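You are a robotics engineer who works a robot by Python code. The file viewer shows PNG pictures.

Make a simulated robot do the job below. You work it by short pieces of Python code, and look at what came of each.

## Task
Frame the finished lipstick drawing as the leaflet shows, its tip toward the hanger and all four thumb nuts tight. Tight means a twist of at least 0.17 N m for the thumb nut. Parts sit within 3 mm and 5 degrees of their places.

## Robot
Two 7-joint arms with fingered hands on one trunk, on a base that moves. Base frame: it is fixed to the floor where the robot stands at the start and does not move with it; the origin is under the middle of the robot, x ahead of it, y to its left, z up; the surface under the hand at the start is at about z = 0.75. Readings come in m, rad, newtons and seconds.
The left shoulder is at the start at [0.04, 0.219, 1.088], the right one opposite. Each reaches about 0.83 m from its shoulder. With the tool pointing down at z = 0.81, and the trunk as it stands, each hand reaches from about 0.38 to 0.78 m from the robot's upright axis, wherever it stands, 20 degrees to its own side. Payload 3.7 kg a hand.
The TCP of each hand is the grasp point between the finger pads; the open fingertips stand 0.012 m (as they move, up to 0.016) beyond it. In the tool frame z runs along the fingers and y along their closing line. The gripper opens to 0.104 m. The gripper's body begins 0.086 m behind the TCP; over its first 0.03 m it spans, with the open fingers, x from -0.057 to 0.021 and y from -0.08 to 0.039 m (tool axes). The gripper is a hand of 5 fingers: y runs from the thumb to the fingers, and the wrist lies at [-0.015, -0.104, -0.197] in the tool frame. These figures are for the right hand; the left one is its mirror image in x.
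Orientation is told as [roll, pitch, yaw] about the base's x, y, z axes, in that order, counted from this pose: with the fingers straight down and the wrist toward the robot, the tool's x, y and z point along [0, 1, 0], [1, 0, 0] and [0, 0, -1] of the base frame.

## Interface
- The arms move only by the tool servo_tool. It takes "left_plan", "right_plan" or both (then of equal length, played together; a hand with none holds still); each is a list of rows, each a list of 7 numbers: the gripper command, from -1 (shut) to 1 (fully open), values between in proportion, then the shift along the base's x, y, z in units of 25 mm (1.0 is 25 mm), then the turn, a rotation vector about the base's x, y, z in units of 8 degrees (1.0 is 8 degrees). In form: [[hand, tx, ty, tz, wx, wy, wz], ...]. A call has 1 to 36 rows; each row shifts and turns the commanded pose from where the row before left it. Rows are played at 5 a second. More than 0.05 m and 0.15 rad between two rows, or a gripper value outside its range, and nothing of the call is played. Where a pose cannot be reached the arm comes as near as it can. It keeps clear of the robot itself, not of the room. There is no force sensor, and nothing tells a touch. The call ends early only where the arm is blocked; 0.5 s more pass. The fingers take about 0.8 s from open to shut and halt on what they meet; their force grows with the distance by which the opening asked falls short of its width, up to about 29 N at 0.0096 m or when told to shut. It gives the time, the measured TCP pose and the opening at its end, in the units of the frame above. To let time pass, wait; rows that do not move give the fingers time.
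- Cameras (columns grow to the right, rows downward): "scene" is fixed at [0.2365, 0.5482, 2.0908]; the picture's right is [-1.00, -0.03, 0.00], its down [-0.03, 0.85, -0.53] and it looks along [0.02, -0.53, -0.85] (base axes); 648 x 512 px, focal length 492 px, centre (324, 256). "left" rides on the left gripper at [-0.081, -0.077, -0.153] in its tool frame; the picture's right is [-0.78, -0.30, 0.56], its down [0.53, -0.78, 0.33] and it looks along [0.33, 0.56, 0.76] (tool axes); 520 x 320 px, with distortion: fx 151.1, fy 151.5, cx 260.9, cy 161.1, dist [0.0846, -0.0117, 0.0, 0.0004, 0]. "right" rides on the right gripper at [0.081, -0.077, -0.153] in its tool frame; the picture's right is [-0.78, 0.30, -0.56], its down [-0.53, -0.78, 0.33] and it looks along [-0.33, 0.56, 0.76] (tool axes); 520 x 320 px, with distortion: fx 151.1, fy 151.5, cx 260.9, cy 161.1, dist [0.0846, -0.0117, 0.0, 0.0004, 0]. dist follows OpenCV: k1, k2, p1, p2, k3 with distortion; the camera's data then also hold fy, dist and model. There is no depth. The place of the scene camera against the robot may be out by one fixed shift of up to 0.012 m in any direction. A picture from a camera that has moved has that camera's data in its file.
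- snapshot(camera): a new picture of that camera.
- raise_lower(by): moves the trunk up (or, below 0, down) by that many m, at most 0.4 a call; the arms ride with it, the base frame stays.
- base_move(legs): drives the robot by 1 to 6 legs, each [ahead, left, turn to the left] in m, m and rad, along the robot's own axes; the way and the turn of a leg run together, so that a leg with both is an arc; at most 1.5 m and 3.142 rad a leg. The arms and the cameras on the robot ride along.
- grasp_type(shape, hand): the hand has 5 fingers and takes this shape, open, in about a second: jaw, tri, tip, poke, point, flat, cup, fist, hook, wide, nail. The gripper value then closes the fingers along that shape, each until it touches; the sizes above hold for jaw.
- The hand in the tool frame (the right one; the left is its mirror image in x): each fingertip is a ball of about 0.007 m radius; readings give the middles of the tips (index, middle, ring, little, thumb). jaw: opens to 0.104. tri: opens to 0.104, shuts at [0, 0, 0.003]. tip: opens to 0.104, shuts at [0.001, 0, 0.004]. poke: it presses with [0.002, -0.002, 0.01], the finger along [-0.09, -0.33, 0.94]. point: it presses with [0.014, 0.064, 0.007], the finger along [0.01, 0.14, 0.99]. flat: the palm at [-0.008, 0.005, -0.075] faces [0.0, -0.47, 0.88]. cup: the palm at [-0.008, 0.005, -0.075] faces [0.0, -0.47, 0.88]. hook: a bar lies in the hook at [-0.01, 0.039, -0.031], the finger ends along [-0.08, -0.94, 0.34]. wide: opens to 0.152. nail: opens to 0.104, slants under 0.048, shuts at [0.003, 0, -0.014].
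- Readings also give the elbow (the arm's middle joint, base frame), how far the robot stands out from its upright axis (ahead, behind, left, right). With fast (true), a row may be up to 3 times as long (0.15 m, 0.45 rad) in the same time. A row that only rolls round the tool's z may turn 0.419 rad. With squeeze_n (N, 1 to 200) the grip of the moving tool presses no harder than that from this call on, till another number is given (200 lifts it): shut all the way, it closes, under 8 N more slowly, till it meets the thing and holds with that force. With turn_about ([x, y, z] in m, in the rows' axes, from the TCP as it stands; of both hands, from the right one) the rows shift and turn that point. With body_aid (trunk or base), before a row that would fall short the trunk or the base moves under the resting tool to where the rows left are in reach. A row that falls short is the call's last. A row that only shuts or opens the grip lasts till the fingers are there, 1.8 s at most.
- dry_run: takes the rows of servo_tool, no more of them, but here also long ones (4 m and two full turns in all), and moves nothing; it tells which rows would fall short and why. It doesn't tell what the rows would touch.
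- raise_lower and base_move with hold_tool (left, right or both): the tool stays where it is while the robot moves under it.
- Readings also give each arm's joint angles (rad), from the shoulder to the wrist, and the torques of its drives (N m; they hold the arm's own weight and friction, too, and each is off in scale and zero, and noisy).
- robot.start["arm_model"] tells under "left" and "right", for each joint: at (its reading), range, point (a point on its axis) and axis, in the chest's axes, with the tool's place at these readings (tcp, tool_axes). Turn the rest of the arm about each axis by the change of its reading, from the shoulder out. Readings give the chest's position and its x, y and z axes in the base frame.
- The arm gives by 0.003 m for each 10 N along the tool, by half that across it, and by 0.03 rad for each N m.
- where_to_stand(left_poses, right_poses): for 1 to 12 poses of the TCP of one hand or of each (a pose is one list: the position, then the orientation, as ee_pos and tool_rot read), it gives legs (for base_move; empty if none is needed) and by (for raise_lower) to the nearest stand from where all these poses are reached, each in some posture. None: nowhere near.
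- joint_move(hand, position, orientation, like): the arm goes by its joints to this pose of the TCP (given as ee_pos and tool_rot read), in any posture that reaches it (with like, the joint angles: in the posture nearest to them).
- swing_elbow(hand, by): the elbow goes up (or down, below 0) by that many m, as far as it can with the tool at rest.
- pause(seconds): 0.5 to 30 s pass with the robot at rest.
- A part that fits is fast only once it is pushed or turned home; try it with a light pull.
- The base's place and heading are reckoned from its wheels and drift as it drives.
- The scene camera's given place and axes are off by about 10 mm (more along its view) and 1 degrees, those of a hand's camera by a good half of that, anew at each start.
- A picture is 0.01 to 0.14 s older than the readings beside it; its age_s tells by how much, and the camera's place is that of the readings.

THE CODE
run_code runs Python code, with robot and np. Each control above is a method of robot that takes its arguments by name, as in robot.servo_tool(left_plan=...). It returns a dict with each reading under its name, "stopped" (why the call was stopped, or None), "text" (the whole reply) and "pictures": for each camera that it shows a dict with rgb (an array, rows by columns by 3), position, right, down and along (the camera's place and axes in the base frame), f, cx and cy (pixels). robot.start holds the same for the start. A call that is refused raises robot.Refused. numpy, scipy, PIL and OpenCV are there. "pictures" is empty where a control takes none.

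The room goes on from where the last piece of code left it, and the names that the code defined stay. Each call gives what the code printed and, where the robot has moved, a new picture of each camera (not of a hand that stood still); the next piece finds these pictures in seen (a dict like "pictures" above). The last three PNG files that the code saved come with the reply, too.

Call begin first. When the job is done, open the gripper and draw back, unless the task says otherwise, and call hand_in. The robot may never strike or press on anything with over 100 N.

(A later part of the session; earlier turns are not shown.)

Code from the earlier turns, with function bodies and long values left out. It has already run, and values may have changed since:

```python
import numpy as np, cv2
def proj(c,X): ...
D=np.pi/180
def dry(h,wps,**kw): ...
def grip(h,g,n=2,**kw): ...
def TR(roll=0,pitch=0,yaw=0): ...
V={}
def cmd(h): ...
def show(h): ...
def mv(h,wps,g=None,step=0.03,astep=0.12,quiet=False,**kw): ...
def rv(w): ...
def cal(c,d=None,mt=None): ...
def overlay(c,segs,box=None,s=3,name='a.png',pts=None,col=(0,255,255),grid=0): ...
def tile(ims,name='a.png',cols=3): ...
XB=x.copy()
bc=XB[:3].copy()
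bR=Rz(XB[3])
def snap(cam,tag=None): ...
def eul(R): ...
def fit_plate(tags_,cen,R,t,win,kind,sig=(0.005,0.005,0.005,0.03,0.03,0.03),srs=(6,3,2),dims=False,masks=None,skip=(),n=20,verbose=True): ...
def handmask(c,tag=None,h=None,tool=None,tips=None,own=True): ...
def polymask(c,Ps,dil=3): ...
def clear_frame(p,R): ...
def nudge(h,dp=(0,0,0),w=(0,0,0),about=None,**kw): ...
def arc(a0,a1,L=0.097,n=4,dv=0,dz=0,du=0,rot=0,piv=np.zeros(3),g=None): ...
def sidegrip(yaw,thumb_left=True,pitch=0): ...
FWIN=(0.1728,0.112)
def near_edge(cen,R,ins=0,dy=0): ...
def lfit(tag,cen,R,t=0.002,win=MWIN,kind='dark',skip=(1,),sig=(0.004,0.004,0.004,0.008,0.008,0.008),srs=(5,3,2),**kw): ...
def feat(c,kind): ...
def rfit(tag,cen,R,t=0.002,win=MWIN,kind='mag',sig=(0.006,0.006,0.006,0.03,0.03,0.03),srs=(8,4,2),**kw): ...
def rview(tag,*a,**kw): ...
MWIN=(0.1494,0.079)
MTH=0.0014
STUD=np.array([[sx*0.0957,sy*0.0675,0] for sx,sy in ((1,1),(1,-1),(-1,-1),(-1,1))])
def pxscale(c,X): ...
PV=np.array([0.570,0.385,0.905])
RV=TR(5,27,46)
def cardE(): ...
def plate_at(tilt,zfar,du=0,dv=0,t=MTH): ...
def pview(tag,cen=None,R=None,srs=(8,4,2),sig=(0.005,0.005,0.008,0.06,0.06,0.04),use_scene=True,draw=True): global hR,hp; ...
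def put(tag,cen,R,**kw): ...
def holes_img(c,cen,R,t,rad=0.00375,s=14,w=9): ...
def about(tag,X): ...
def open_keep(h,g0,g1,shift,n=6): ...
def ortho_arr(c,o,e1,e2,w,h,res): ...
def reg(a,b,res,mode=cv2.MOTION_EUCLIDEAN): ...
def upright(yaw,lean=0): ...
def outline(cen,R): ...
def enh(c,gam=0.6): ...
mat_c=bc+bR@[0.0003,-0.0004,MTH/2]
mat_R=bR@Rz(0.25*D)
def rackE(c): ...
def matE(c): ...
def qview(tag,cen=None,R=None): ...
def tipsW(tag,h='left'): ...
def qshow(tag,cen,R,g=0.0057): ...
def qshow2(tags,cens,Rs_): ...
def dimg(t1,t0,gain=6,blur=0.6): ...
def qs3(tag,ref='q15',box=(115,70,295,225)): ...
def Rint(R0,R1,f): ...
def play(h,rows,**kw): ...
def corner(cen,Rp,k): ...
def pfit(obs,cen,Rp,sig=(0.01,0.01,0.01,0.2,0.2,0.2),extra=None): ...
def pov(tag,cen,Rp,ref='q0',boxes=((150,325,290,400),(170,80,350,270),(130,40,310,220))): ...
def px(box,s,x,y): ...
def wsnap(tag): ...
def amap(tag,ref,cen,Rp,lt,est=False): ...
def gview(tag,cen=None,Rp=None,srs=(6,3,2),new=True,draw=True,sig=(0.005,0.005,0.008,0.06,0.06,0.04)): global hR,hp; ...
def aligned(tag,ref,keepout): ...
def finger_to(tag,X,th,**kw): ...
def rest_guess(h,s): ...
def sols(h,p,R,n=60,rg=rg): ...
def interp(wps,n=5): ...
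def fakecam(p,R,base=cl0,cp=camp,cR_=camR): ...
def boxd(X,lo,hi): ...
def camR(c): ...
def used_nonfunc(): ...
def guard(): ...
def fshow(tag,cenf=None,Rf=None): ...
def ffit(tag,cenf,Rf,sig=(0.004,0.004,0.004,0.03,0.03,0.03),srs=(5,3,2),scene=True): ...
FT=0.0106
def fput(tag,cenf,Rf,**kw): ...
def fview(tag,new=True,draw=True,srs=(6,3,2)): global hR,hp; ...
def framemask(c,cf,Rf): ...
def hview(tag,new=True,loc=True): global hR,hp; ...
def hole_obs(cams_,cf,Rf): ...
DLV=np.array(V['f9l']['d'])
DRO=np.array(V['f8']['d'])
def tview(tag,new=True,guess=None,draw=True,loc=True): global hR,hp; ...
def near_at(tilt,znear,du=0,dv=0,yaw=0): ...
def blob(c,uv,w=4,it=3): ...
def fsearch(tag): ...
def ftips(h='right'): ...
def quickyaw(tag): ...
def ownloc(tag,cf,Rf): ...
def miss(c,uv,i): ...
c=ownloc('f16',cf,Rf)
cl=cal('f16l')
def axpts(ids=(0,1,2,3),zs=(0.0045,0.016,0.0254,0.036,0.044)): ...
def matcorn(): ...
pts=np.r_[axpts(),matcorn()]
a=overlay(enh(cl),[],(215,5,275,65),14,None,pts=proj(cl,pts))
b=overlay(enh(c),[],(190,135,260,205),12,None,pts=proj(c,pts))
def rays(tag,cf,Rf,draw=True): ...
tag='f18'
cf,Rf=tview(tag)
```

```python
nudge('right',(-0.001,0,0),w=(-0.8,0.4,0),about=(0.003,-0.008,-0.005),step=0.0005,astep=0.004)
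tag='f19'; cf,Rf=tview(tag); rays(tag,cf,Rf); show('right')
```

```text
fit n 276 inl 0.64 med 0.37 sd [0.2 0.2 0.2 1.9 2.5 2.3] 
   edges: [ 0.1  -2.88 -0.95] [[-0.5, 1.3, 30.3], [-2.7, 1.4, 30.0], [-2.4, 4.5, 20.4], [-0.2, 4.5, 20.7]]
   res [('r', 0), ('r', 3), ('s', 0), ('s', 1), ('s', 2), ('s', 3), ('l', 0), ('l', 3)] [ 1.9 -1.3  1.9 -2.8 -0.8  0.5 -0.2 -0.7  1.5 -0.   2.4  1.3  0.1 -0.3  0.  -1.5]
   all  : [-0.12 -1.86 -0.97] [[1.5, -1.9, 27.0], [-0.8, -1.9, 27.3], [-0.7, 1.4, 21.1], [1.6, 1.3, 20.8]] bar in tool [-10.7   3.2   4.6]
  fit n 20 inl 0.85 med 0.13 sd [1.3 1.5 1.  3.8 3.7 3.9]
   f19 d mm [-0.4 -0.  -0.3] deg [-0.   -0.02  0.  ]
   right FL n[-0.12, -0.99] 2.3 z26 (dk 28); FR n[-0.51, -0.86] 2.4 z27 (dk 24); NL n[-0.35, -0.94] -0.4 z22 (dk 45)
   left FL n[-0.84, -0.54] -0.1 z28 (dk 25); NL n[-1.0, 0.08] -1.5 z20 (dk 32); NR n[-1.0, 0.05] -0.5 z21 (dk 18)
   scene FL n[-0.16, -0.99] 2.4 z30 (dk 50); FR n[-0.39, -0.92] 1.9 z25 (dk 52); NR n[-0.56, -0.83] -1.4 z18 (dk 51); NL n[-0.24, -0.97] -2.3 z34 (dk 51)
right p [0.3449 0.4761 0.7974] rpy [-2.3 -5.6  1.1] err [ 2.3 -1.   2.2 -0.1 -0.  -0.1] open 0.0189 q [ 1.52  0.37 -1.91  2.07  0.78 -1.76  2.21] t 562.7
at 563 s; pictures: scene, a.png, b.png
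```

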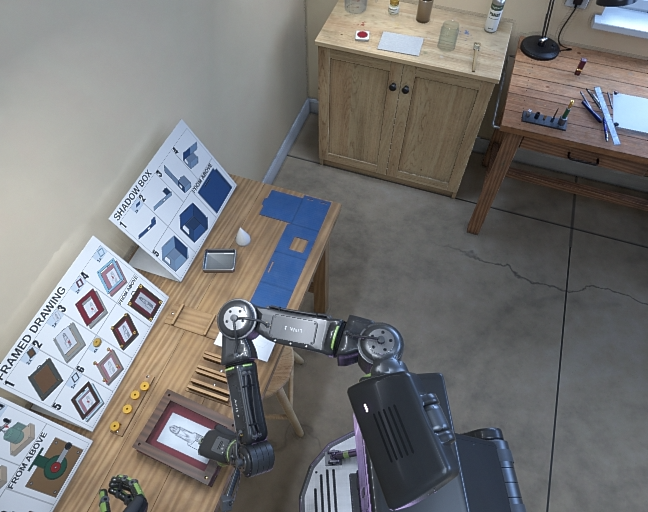

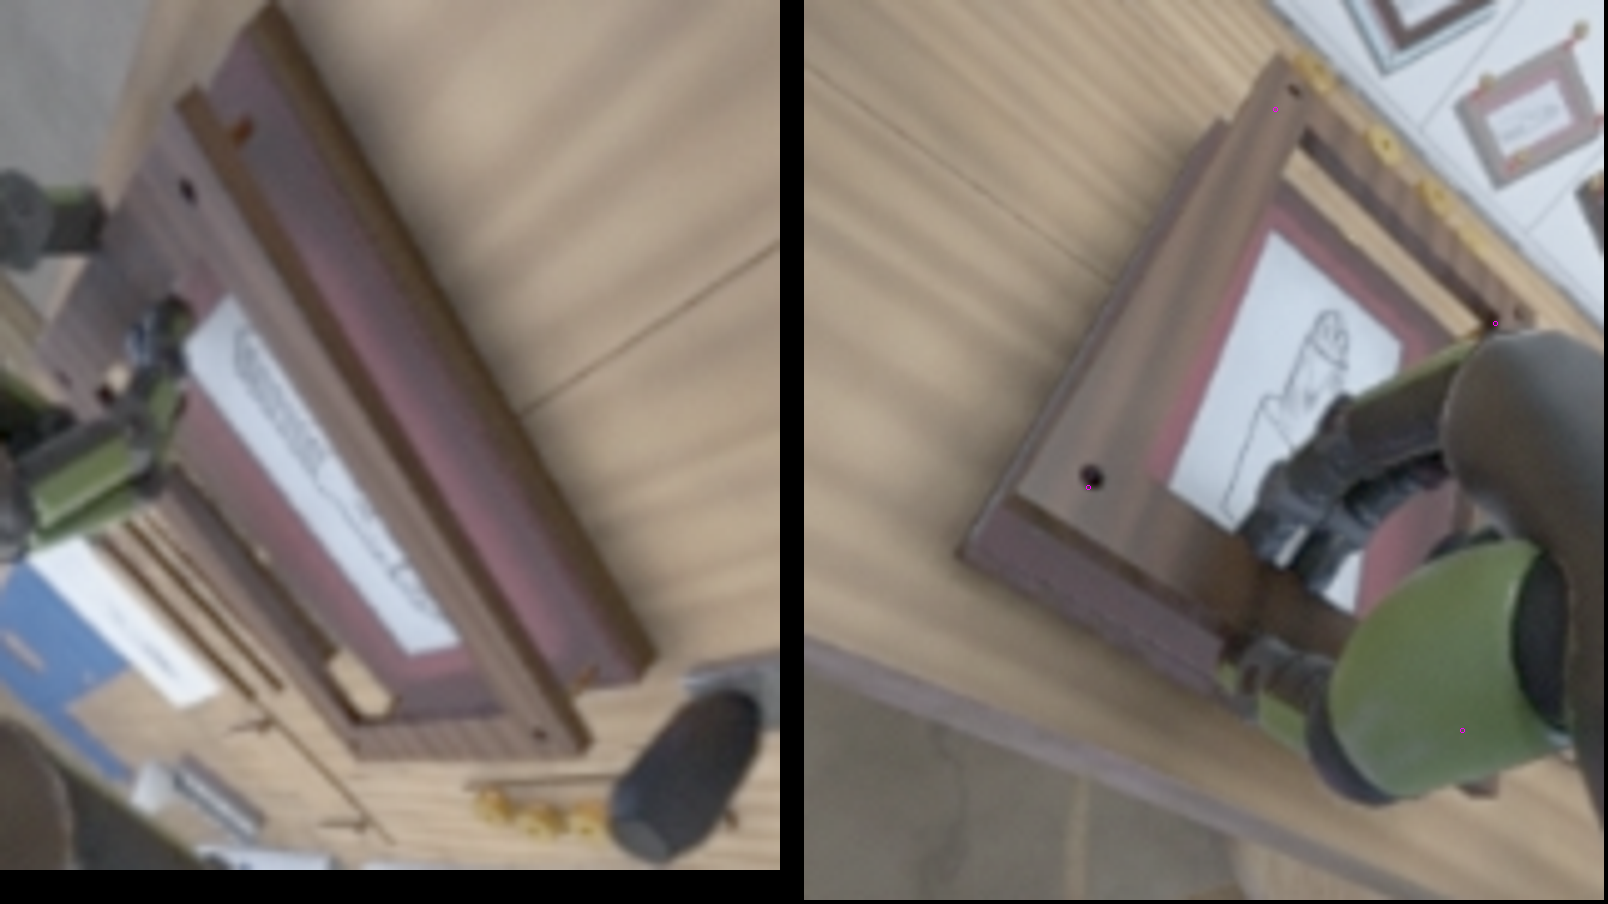

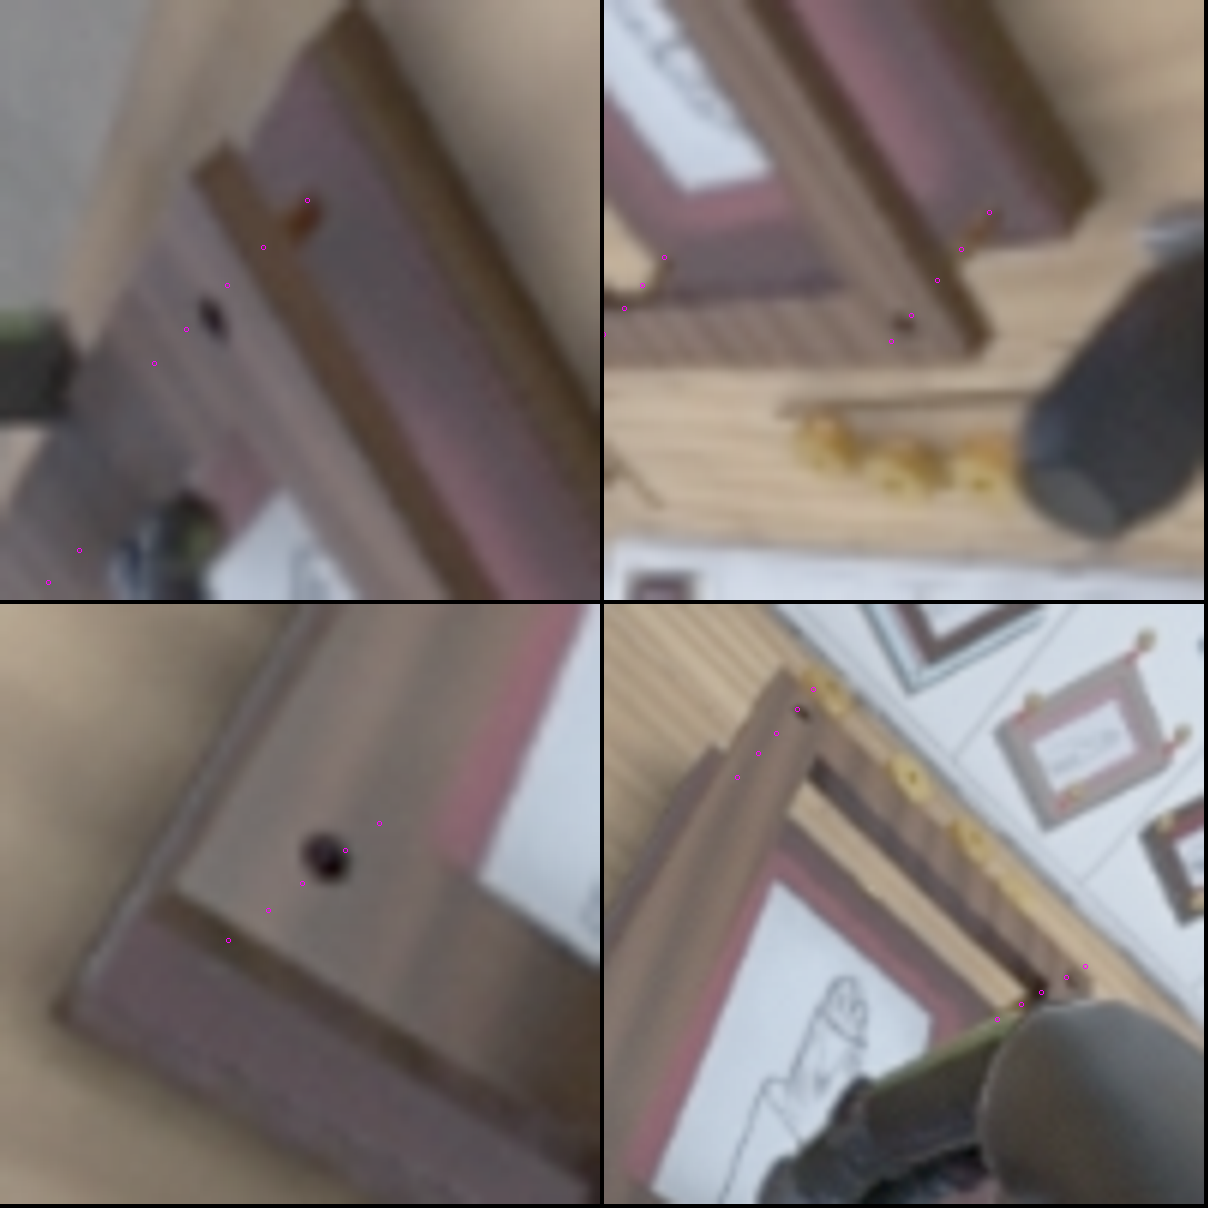

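```python
nudge('right',(0,-0.0004,0),w=(0,0,0.75),about=(0.003,-0.008,-0.005),step=0.0005,astep=0.003)
tag='f20'; cf,Rf=tview(tag,draw=False); rays(tag,cf,Rf); show('right')
```

```text
fit n 264 inl 0.66 med 0.34 sd [0.2 0.2 0.2 1.8 2.5 2.4] 
   edges: [ 0.1  -3.08  0.39] [[-1.9, 4.1, 29.4], [-1.0, 4.1, 29.2], [-0.7, 2.8, 18.9], [-1.6, 2.8, 19.1]]
   res [('r', 0), ('r', 3), ('s', 0), ('s', 1), ('s', 2), ('s', 3), ('l', 0), ('l', 3)] [ 2.2 -1.   1.9 -3.3 -1.3  0.3 -0.5 -0.1  1.4 -0.3  1.8  0.9 -0.2 -0.7  0.2 -1.8]
   all  : [-0.02 -1.77  0.26] [[-0.0, 1.9, 26.2], [0.6, 1.9, 26.3], [0.7, 1.1, 20.4], [0.1, 1.1, 20.3]] bar in tool [-10.6   3.7   4.6]
  fit n 19 inl 1.00 med 0.05 sd [1.3 1.5 1.  3.7 3.7 3.9]
   f20 d mm [-0.2 -0.  -0.3] deg [ 0.05  0.02 -0.03]
   right FL n[-0.1, -0.99] -1.4 z24 (dk 27); FR n[-0.49, -0.87] -2.0 z25 (dk 26); NL n[-0.33, -0.94] 0.6 z19 (dk 43)
   left FL n[-0.84, -0.54] -1.1 z26 (dk 24); NL n[-1.0, 0.09] -0.1 z20 (dk 34); NR n[-1.0, 0.05] -1.4 z21 (dk 18)
   scene FL n[-0.15, -0.99] -1.0 z22 (dk 51); FR n[-0.38, -0.92] -1.6 z24 (dk 48); NR n[-0.55, -0.83] -2.5 z21 (dk 54); NL n[-0.24, -0.97] -1.5 z26 (dk 42)
right p [0.3436 0.4756 0.7962] rpy [-2.2 -5.6  2. ] err [ 1.1 -1.1  1.   0.  -0.1  0. ] open 0.0188 q [ 1.52  0.38 -1.92  2.08  0.77 -1.75  2.2 ] t 564.0
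at 564 s; pictures: scene, b.png
```

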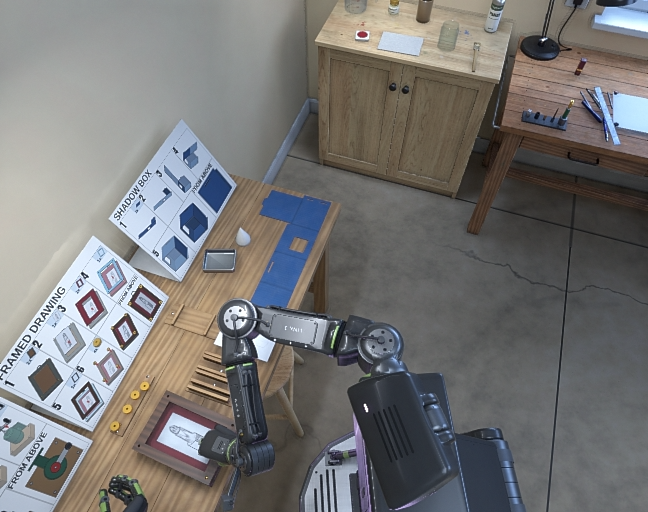

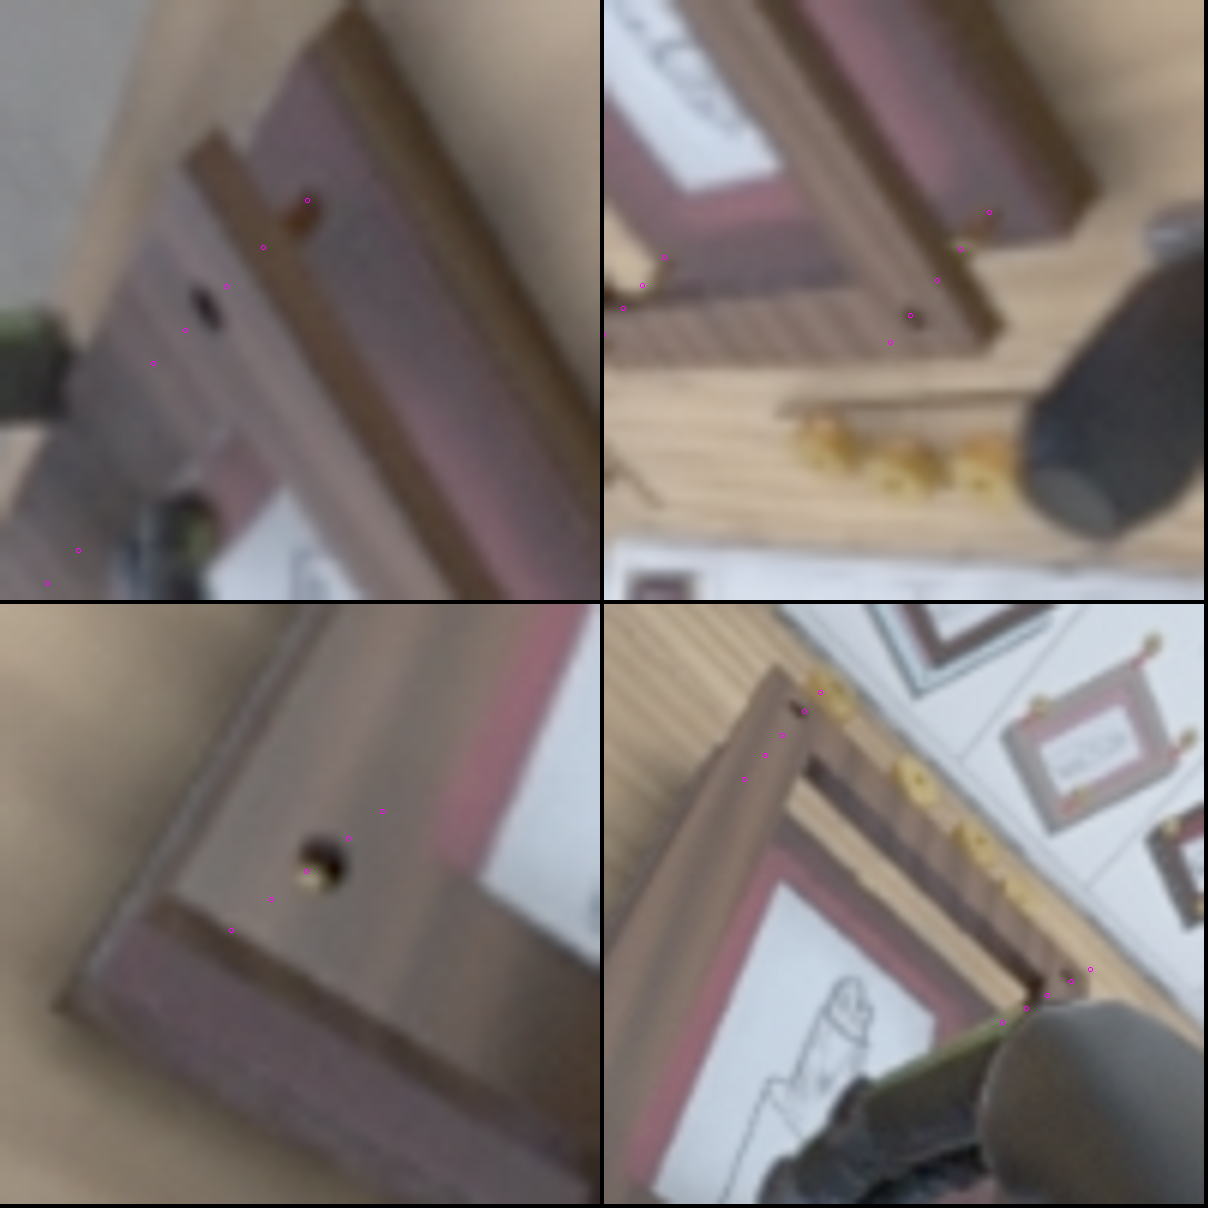

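```python
nudge('right',(0,0,0),w=(0,0,-0.28),about=(0.003,-0.008,-0.005),step=0.0005,astep=0.002)
nudge('right',(0,0,0),w=(0,1.6,0),about=(0.003,-0.008,-0.005),step=0.0005,astep=0.004)
tag='f21'; cf,Rf=tview(tag,draw=False); rays(tag,cf,Rf); show('right')
```

```text
fit n 279 inl 0.74 med 0.35 sd [0.2 0.2 0.2 1.6 2.5 2.2] 
   edges: [ 0.24 -1.17  0.76] [[-3.5, 3.8, 23.7], [-1.7, 3.8, 23.1], [-1.6, 1.2, 19.2], [-3.4, 1.2, 19.7]]
   res [('r', 0), ('r', 3), ('s', 0), ('s', 1), ('s', 2), ('s', 3), ('l', 0), ('l', 3)] [ 0.8 -1.7 -0.  -0.6 -0.2  0.7  0.6 -0.6 -2.2 -1.7  1.8  0.4 -0.1 -0.1 -0.2 -0.9]
   all  : [ 0.26 -0.4   0.14] [[-0.7, 1.2, 21.2], [-0.4, 1.2, 20.6], [-0.4, 0.8, 19.2], [-0.7, 0.8, 19.9]] bar in tool [-10.5   2.9   5.8]
  fit n 19 inl 1.00 med 0.05 sd [1.3 1.5 1.  3.7 3.7 3.9]
   f21 d mm [-0.5 -0.  -0.8] deg [ 0.    0.06 -0.  ]
   right FL n[-0.11, -0.99] 0.6 z19 (dk 25); FR n[-0.5, -0.86] 0.5 z20 (dk 27); NL n[-0.35, -0.94] 0.8 z20 (dk 39)
   left FL n[-0.84, -0.54] 0.0 z20 (dk 22); NL n[-1.0, 0.09] 0.4 z20 (dk 34); NR n[-1.0, 0.05] -0.7 z20 (dk 19)
   scene FL n[-0.15, -0.99] -0.4 z19 (dk 35); FR n[-0.38, -0.92] -1.7 z18 (dk 42); NR n[-0.56, -0.83] 0.8 z7 (dk 32); NL n[-0.25, -0.97] -1.2 z22 (dk 30)
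right p [0.3436 0.4748 0.7974] rpy [-1.9 -3.9  1.4] err [ 0.9 -1.9  2.1  0.2  0.  -0.3] open 0.0188 q [ 1.52  0.39 -1.9   2.07  0.79 -1.74  2.19] t 566.4
at 566 s; pictures: scene, b.png
```

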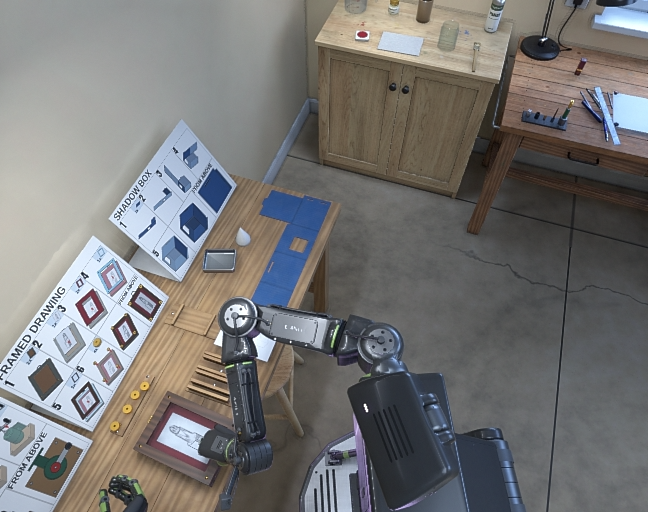

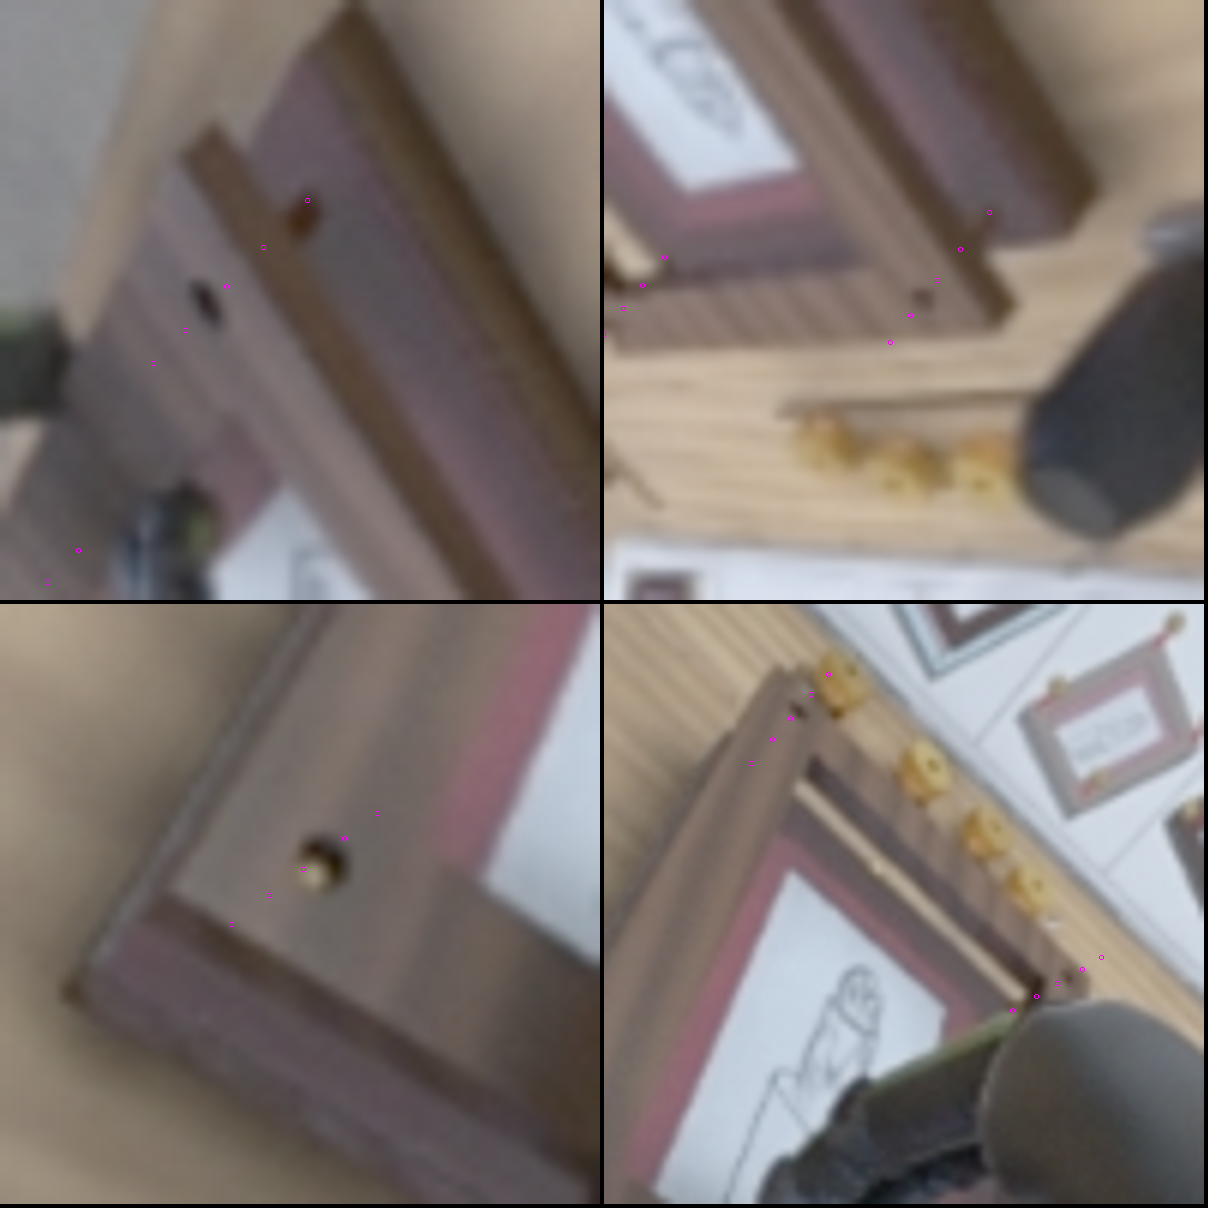

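```python
nudge('right',(0,0,-0.006),w=(0,0.2,0),about=(0.003,-0.008,-0.005),step=0.001)
tag='f22'; cf,Rf=tview(tag,draw=False); rays(tag,cf,Rf); show('right')
```

```text
fit n 274 inl 0.74 med 0.33 sd [0.1 0.2 0.2 1.8 2.6 2. ] 
   edges: [-0.84 -1.14  0.07] [[-4.0, 3.3, 18.9], [-3.9, 3.4, 20.8], [-3.8, 3.1, 17.0], [-4.0, 3.1, 15.1]]
   res [('r', 0), ('r', 3), ('s', 0), ('s', 1), ('s', 2), ('s', 3), ('l', 0), ('l', 3)] [ 0.9 -3.9  0.3 -0.7  0.1 -0.5  0.7  0.3 -6.9 -2.5  0.1  0.9 -0.5 -1.   0.1 -2. ]
   all  : [-0.75 -0.38  0.27] [[-1.8, 2.1, 17.6], [-1.2, 2.1, 19.3], [-1.2, 1.2, 18.1], [-1.8, 1.2, 16.3]] bar in tool [-10.    1.6   1.6]
  fit n 19 inl 1.00 med 0.07 sd [1.3 1.5 1.  3.7 3.7 3.9]
   f22 d mm [-0.1 -0.  -0.1] deg [ 0.05  0.01 -0.03]
   right FL n[-0.11, -0.99] 1.1 z14 (dk 18); FR n[-0.51, -0.86] 0.8 z15 (dk 18); NL n[-0.35, -0.94] 0.3 z16 (dk 24)
   left FL n[-0.84, -0.54] -0.2 z16 (dk 17); NL n[-1.0, 0.09] 1.1 z16 (dk 22); NR n[-1.0, 0.05] -0.1 z16 (dk 10)
   scene FL n[-0.15, -0.99] -2.3 z11 (dk 16); FR n[-0.38, -0.92] -1.9 z16 (dk 14); NR n[-0.57, -0.82] 4.7 z-8 (dk 17); NL n[-0.25, -0.97] -0.3 z10 (dk 23)
right p [0.3449 0.4745 0.7905] rpy [-1.9 -3.9  1.4] err [ 2.2 -2.2  1.2  0.2 -0.2 -0.3] open 0.0188 q [ 1.51  0.39 -1.91  2.06  0.78 -1.73  2.19] t 567.7
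at 568 s; pictures: scene, right, b.png
```

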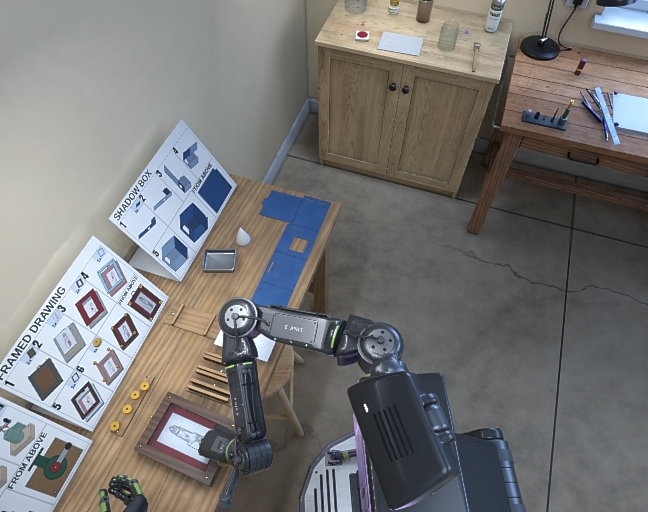

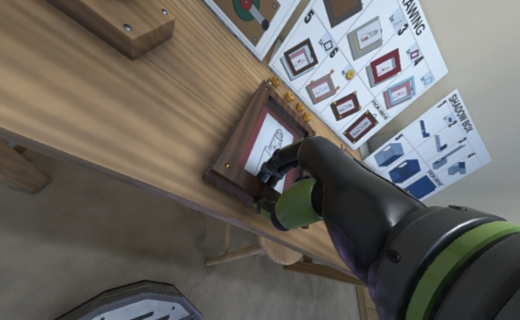

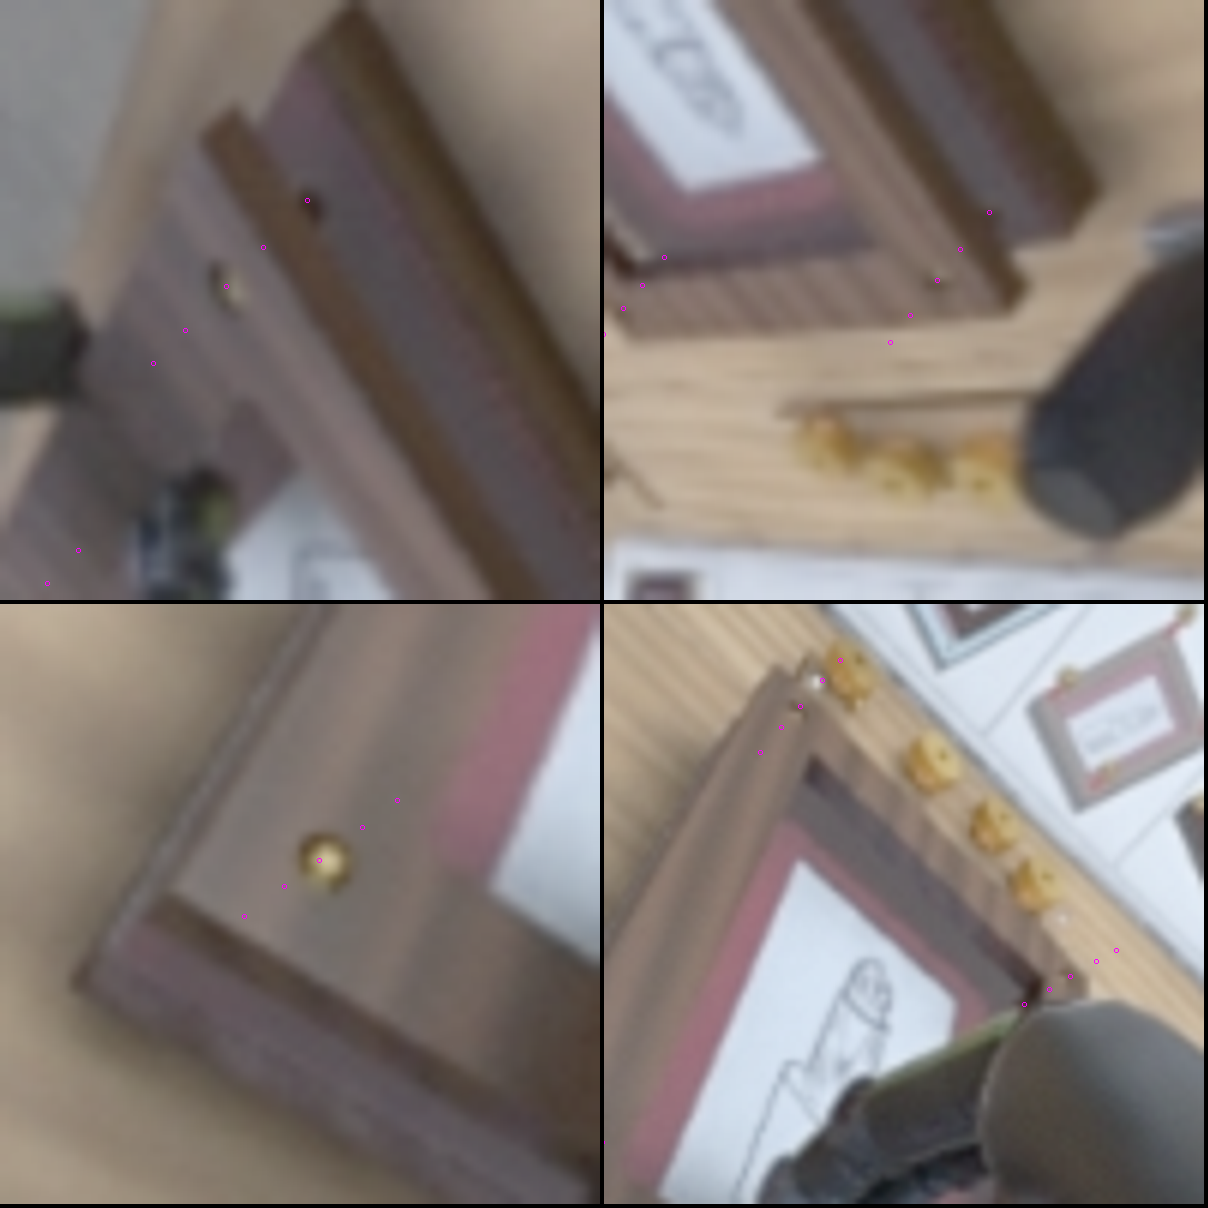

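```python
def shot3(tag):
    snap('right',tag); snap('scene',tag+'s'); snap('left',tag+'l'); V[tag+'l']['d']=DLV.copy(); V[tag]['d']=DRO.copy()
    c=cal(tag); cl=cal(tag+'l'); pts=axpts(zs=(0.0045,0.015,0.0254))
    tile([overlay(enh(cl),[],(205,5,335,150),6,None,pts=proj(cl,pts)),overlay(enh(c),[],(170,70,330,250),5,None,pts=proj(c,pts))],'a.png',2)
nudge('right',(0.0003,0,-0.006),step=0.001); shot3('f23'); show('right')
```

```text
right p [0.3446 0.4757 0.7845] rpy [-2.  -4.   1.5] err [ 1.5 -1.   1.2  0.1 -0.2 -0.2] open 0.0188 q [ 1.5   0.39 -1.92  2.05  0.76 -1.73  2.2 ] t 569.3
at 569 s; pictures: scene, right, a.png
```

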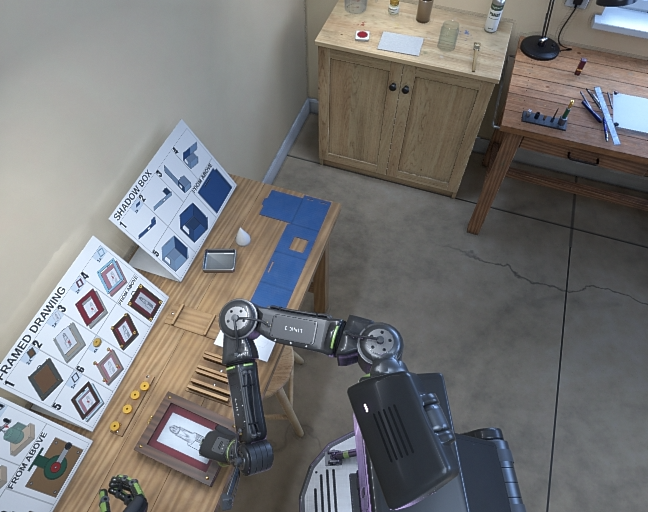

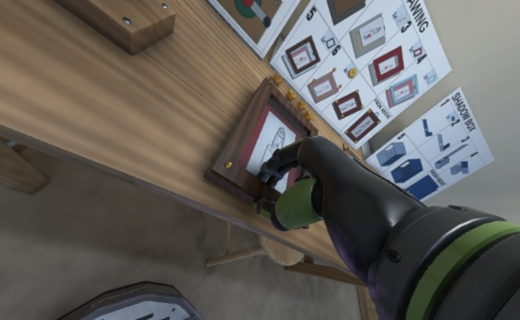

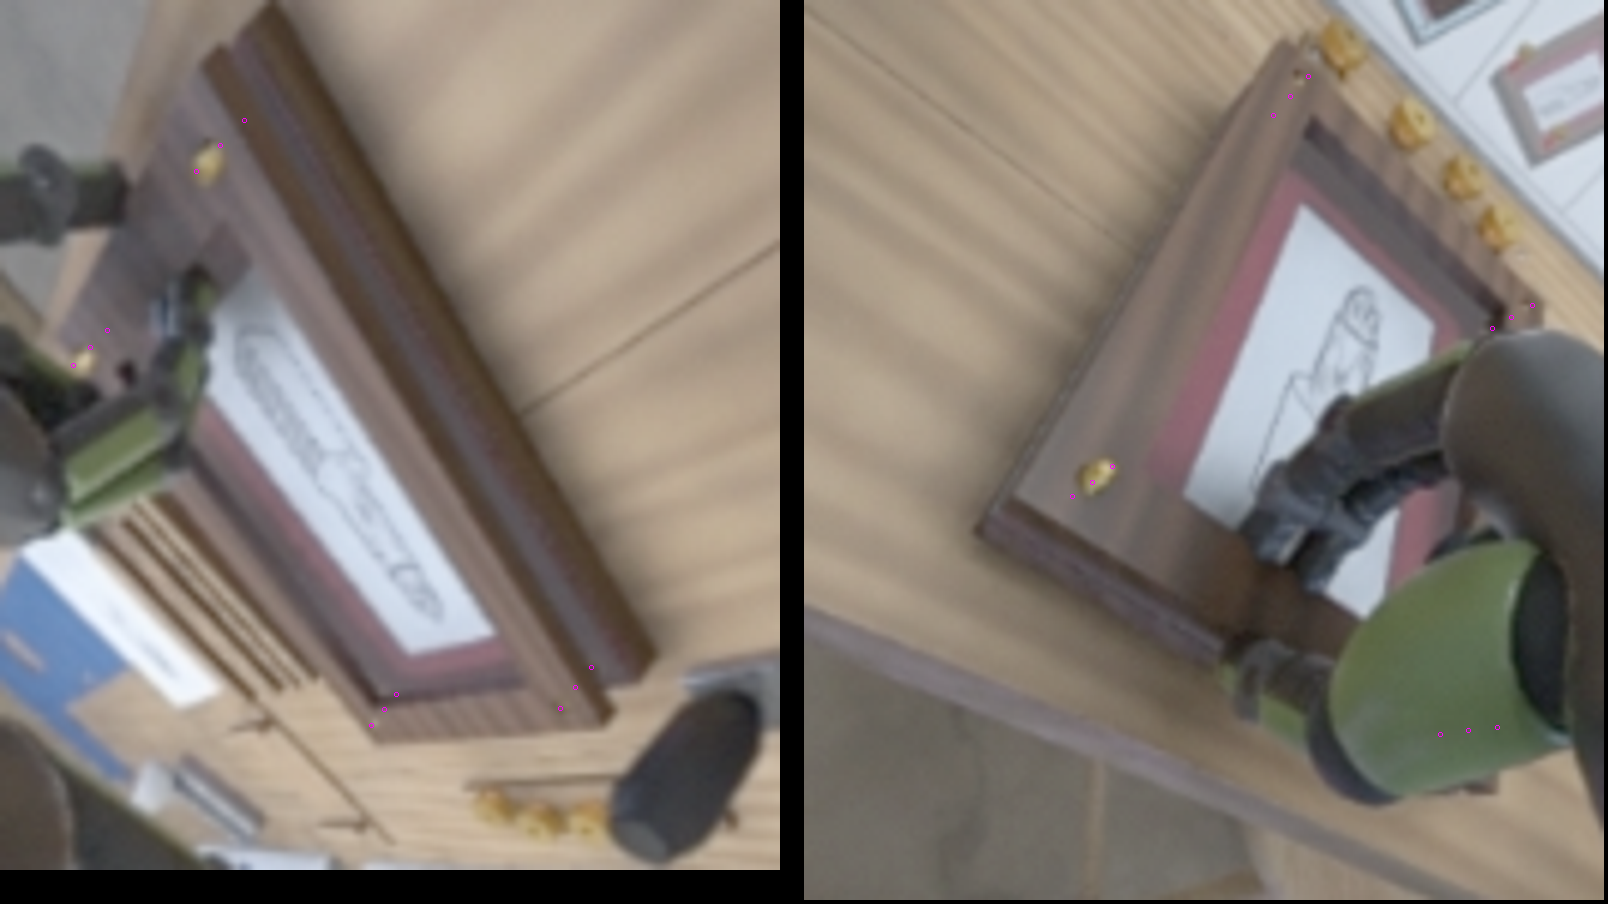

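```python
p0,R0_=cmd('right'); ab=np.array([0.003,-0.008,-0.005])
def at_w(dp,w): Q=rv(np.array(w)*D); return (p0+ab-Q@ab+np.array(dp),Q@R0_)
mv('right',[at_w((0.0005,0,0),(0,0.4,-0.35)),at_w((0.0005,0,0),(0,0.6,0.3)),at_w((0,0,0),(0,0.6,0))],step=0.0005,astep=0.003,quiet=True)
shot3('f24'); show('right')
```

```text
right p [0.3435 0.4758 0.7843] rpy [-2.2 -3.   1.9] err [ 0.5 -0.8  0.9 -0.1  0.2  0.2] open 0.0189 q [ 1.5   0.39 -1.91  2.05  0.78 -1.71  2.17] t 571.5
at 571 s; pictures: scene, a.png
```

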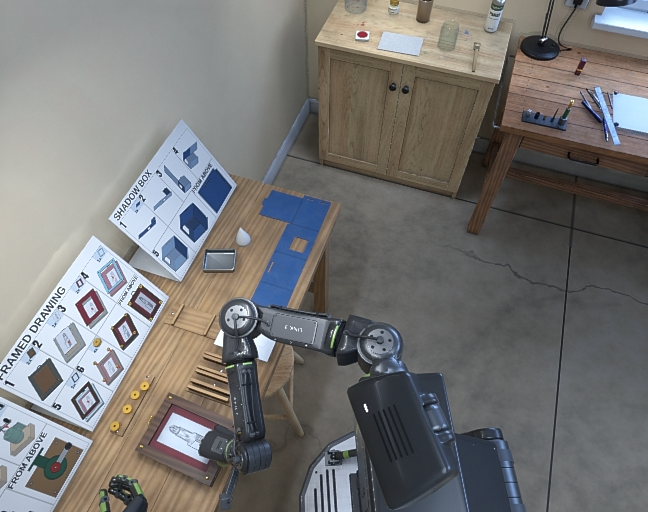

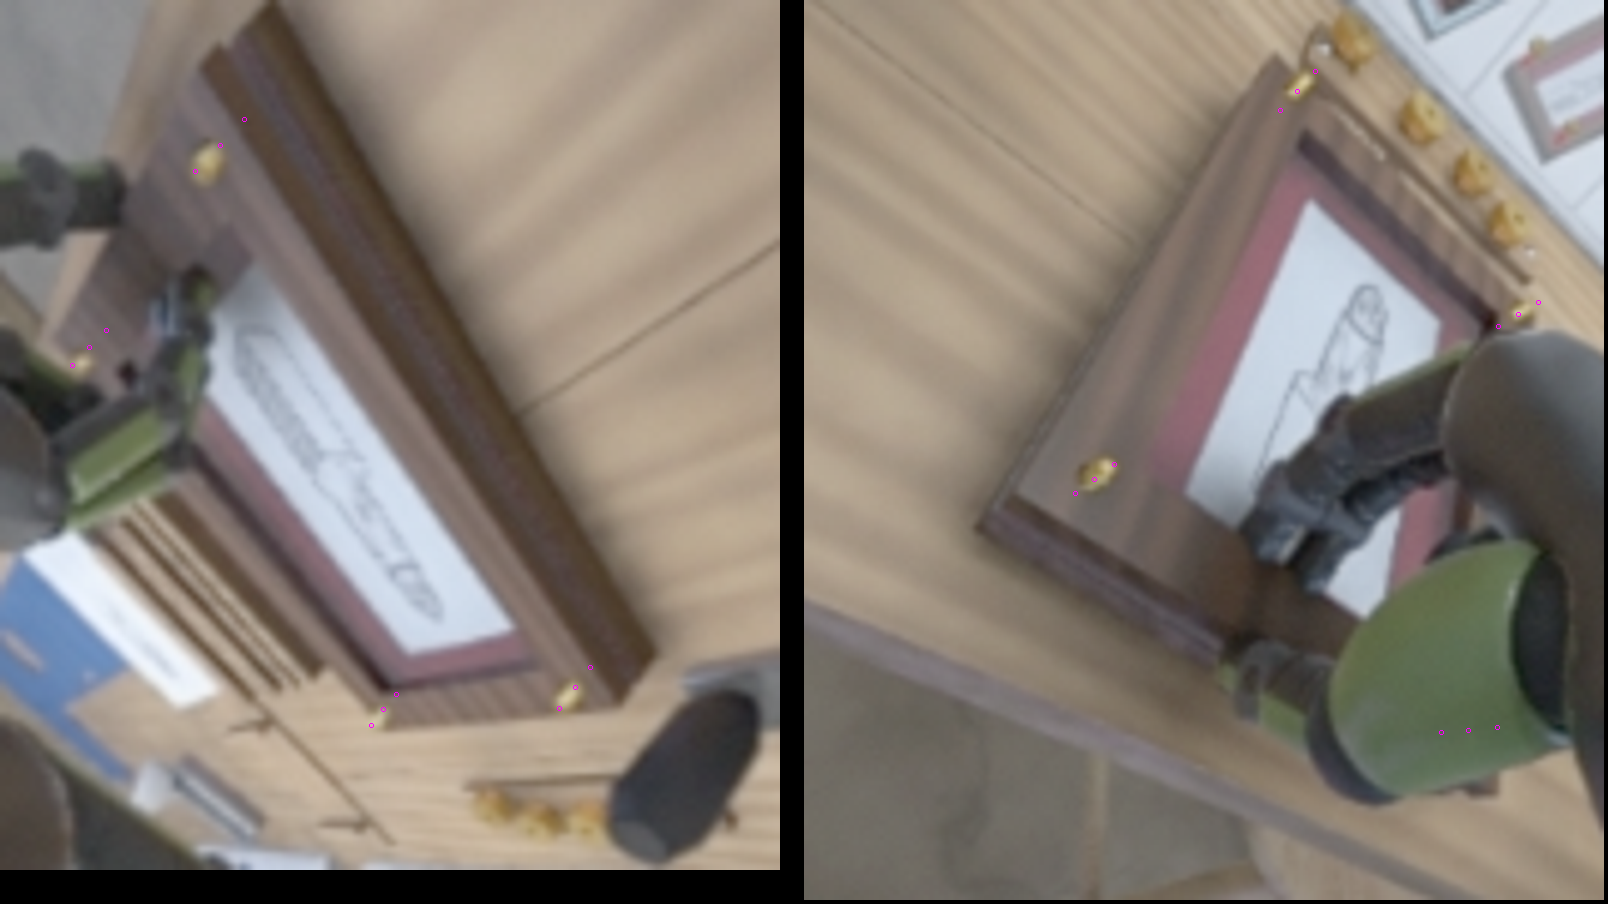

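```python
nudge('right',(0,0,-0.002),step=0.001)
grip('right',-0.35,4)
print(np.round(ftips()*1000,1))
nudge('right',(0,0,0.03),step=0.006); shot3('f25'); show('right')
```

```text
right p [0.3442 0.4748 0.7826] rpy [-2.3 -3.   2. ] err [ 1.1 -1.9  1.2 -0.2  0.1  0.3] open 0.0331 q [ 1.49  0.39 -1.91  2.05  0.77 -1.71  2.18] t 574.0
[[  8.7  22.2   4.2]
 [ -8.6  24.2   4.4]
 [-25.7  -6.9 -55.9]
 [-36.   -7.5 -62. ]
 [  0.3 -25.4   2.7]]
right p [0.343  0.4774 0.8108] rpy [-2.2 -3.   2. ] err [-0.1  0.8 -0.6 -0.1  0.1  0.3] open 0.0331 q [ 1.54  0.4  -1.86  2.08  0.83 -1.75  2.15] t 575.3
at 575 s; pictures: scene, right, a.png
```

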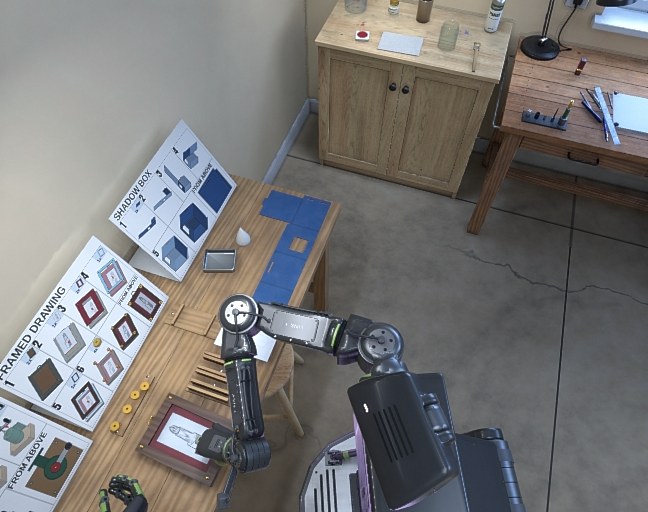

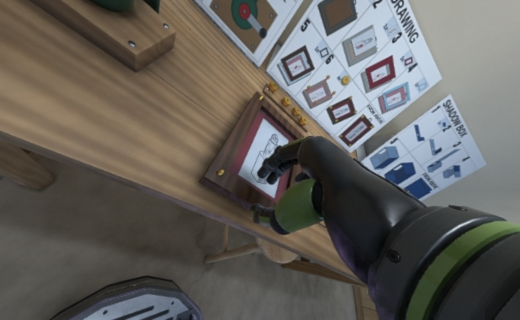

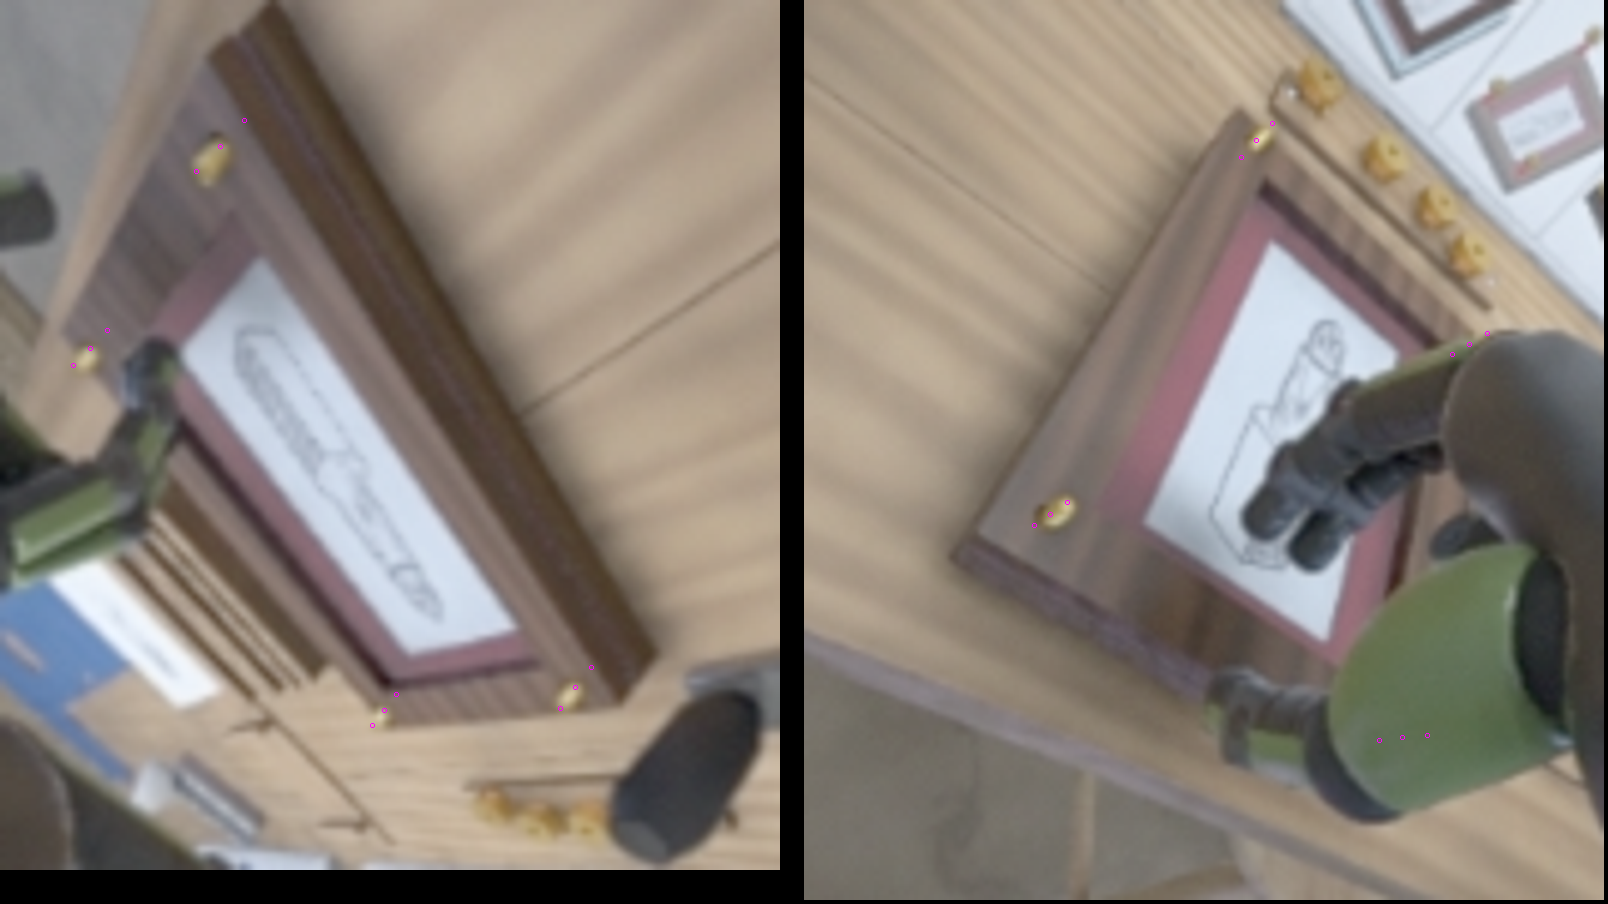

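```python
cl=cal('f25l'); cs1=cal('f25s'); c=cal('f25')
cf,Rf=bc+[0,0,0.0045+FT/2],bR.copy()
cf,Rf=fit_plate([cl,cs1,c],cf,Rf,FT,FWIN,'dark',masks=[handmask(cl,'f25l')|handmask(cl,'f25','right',c['tool']),handmask(cs1,'f25','right',c['tool']),handmask(c,'f25')],sig=(0.002,0.002,0.003,0.02,0.02,0.02),srs=(3,2),n=30)
print(eul(bR.T@Rf),np.round(((cf+(STUD-[0,0,FT/2])@Rf.T-bc)@bR-STUD)*1000,1).tolist())
wps=[(np.array([0.35,0.44,0.835]),TR(0,0,5)),(np.array([0.45,0.39,0.86]),TR(0,8,20)),(PV,RV)]
dry('right',wps)
print(cmd('left'),cal('f25l')['position'])
```

```text
fit n 402 inl 0.81 med 0.30 sd [0.1 0.1 0.1 1.8 1.1 1.3] 
[-1.03  1.89 -0.63] [[1.4, 1.2, 1.6], [0.0, 1.2, 4.0], [0.1, 3.3, 10.3], [1.5, 3.3, 7.9]]
(array([0.4685, 0.6455, 0.9702]), array([[-0.0063, -0.3883,  0.9215],
       [-0.6002, -0.7356, -0.3141],
       [ 0.7999, -0.555 , -0.2285]])) [0.3692 0.8013 0.9777]
at 575 s; pictures: scene
```

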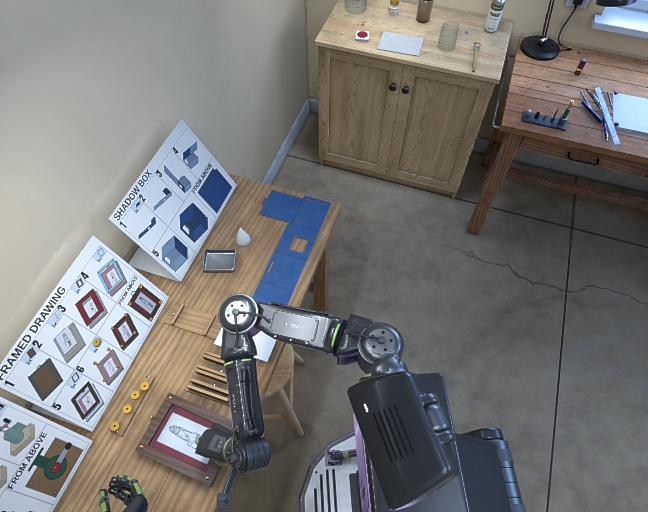

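```python
def corn(zs,sel=((-1,1),(1,1),(1,-1),(-1,-1))): return np.array([bc+bR@[sx*XB[4]/2,sy*XB[5]/2,z_] for sx,sy in sel for z_ in zs])
pts=corn((-0.014,0,0.0045,0.0151))
tile([overlay(enh(cl),[],(225,0,275,50),14,None,pts=proj(cl,pts)),overlay(enh(cl),[],(280,90,330,140),14,None,pts=proj(cl,pts)),overlay(enh(c),[],(190,160,260,230),10,None,pts=proj(c,pts))],'a.png',3)
```

```text
at 575 s; pictures: none, as the robot has not moved
```

View a.png

```text
The path a.png is not an absolute path, it should start with `/`. Maybe you meant /a.png?
```

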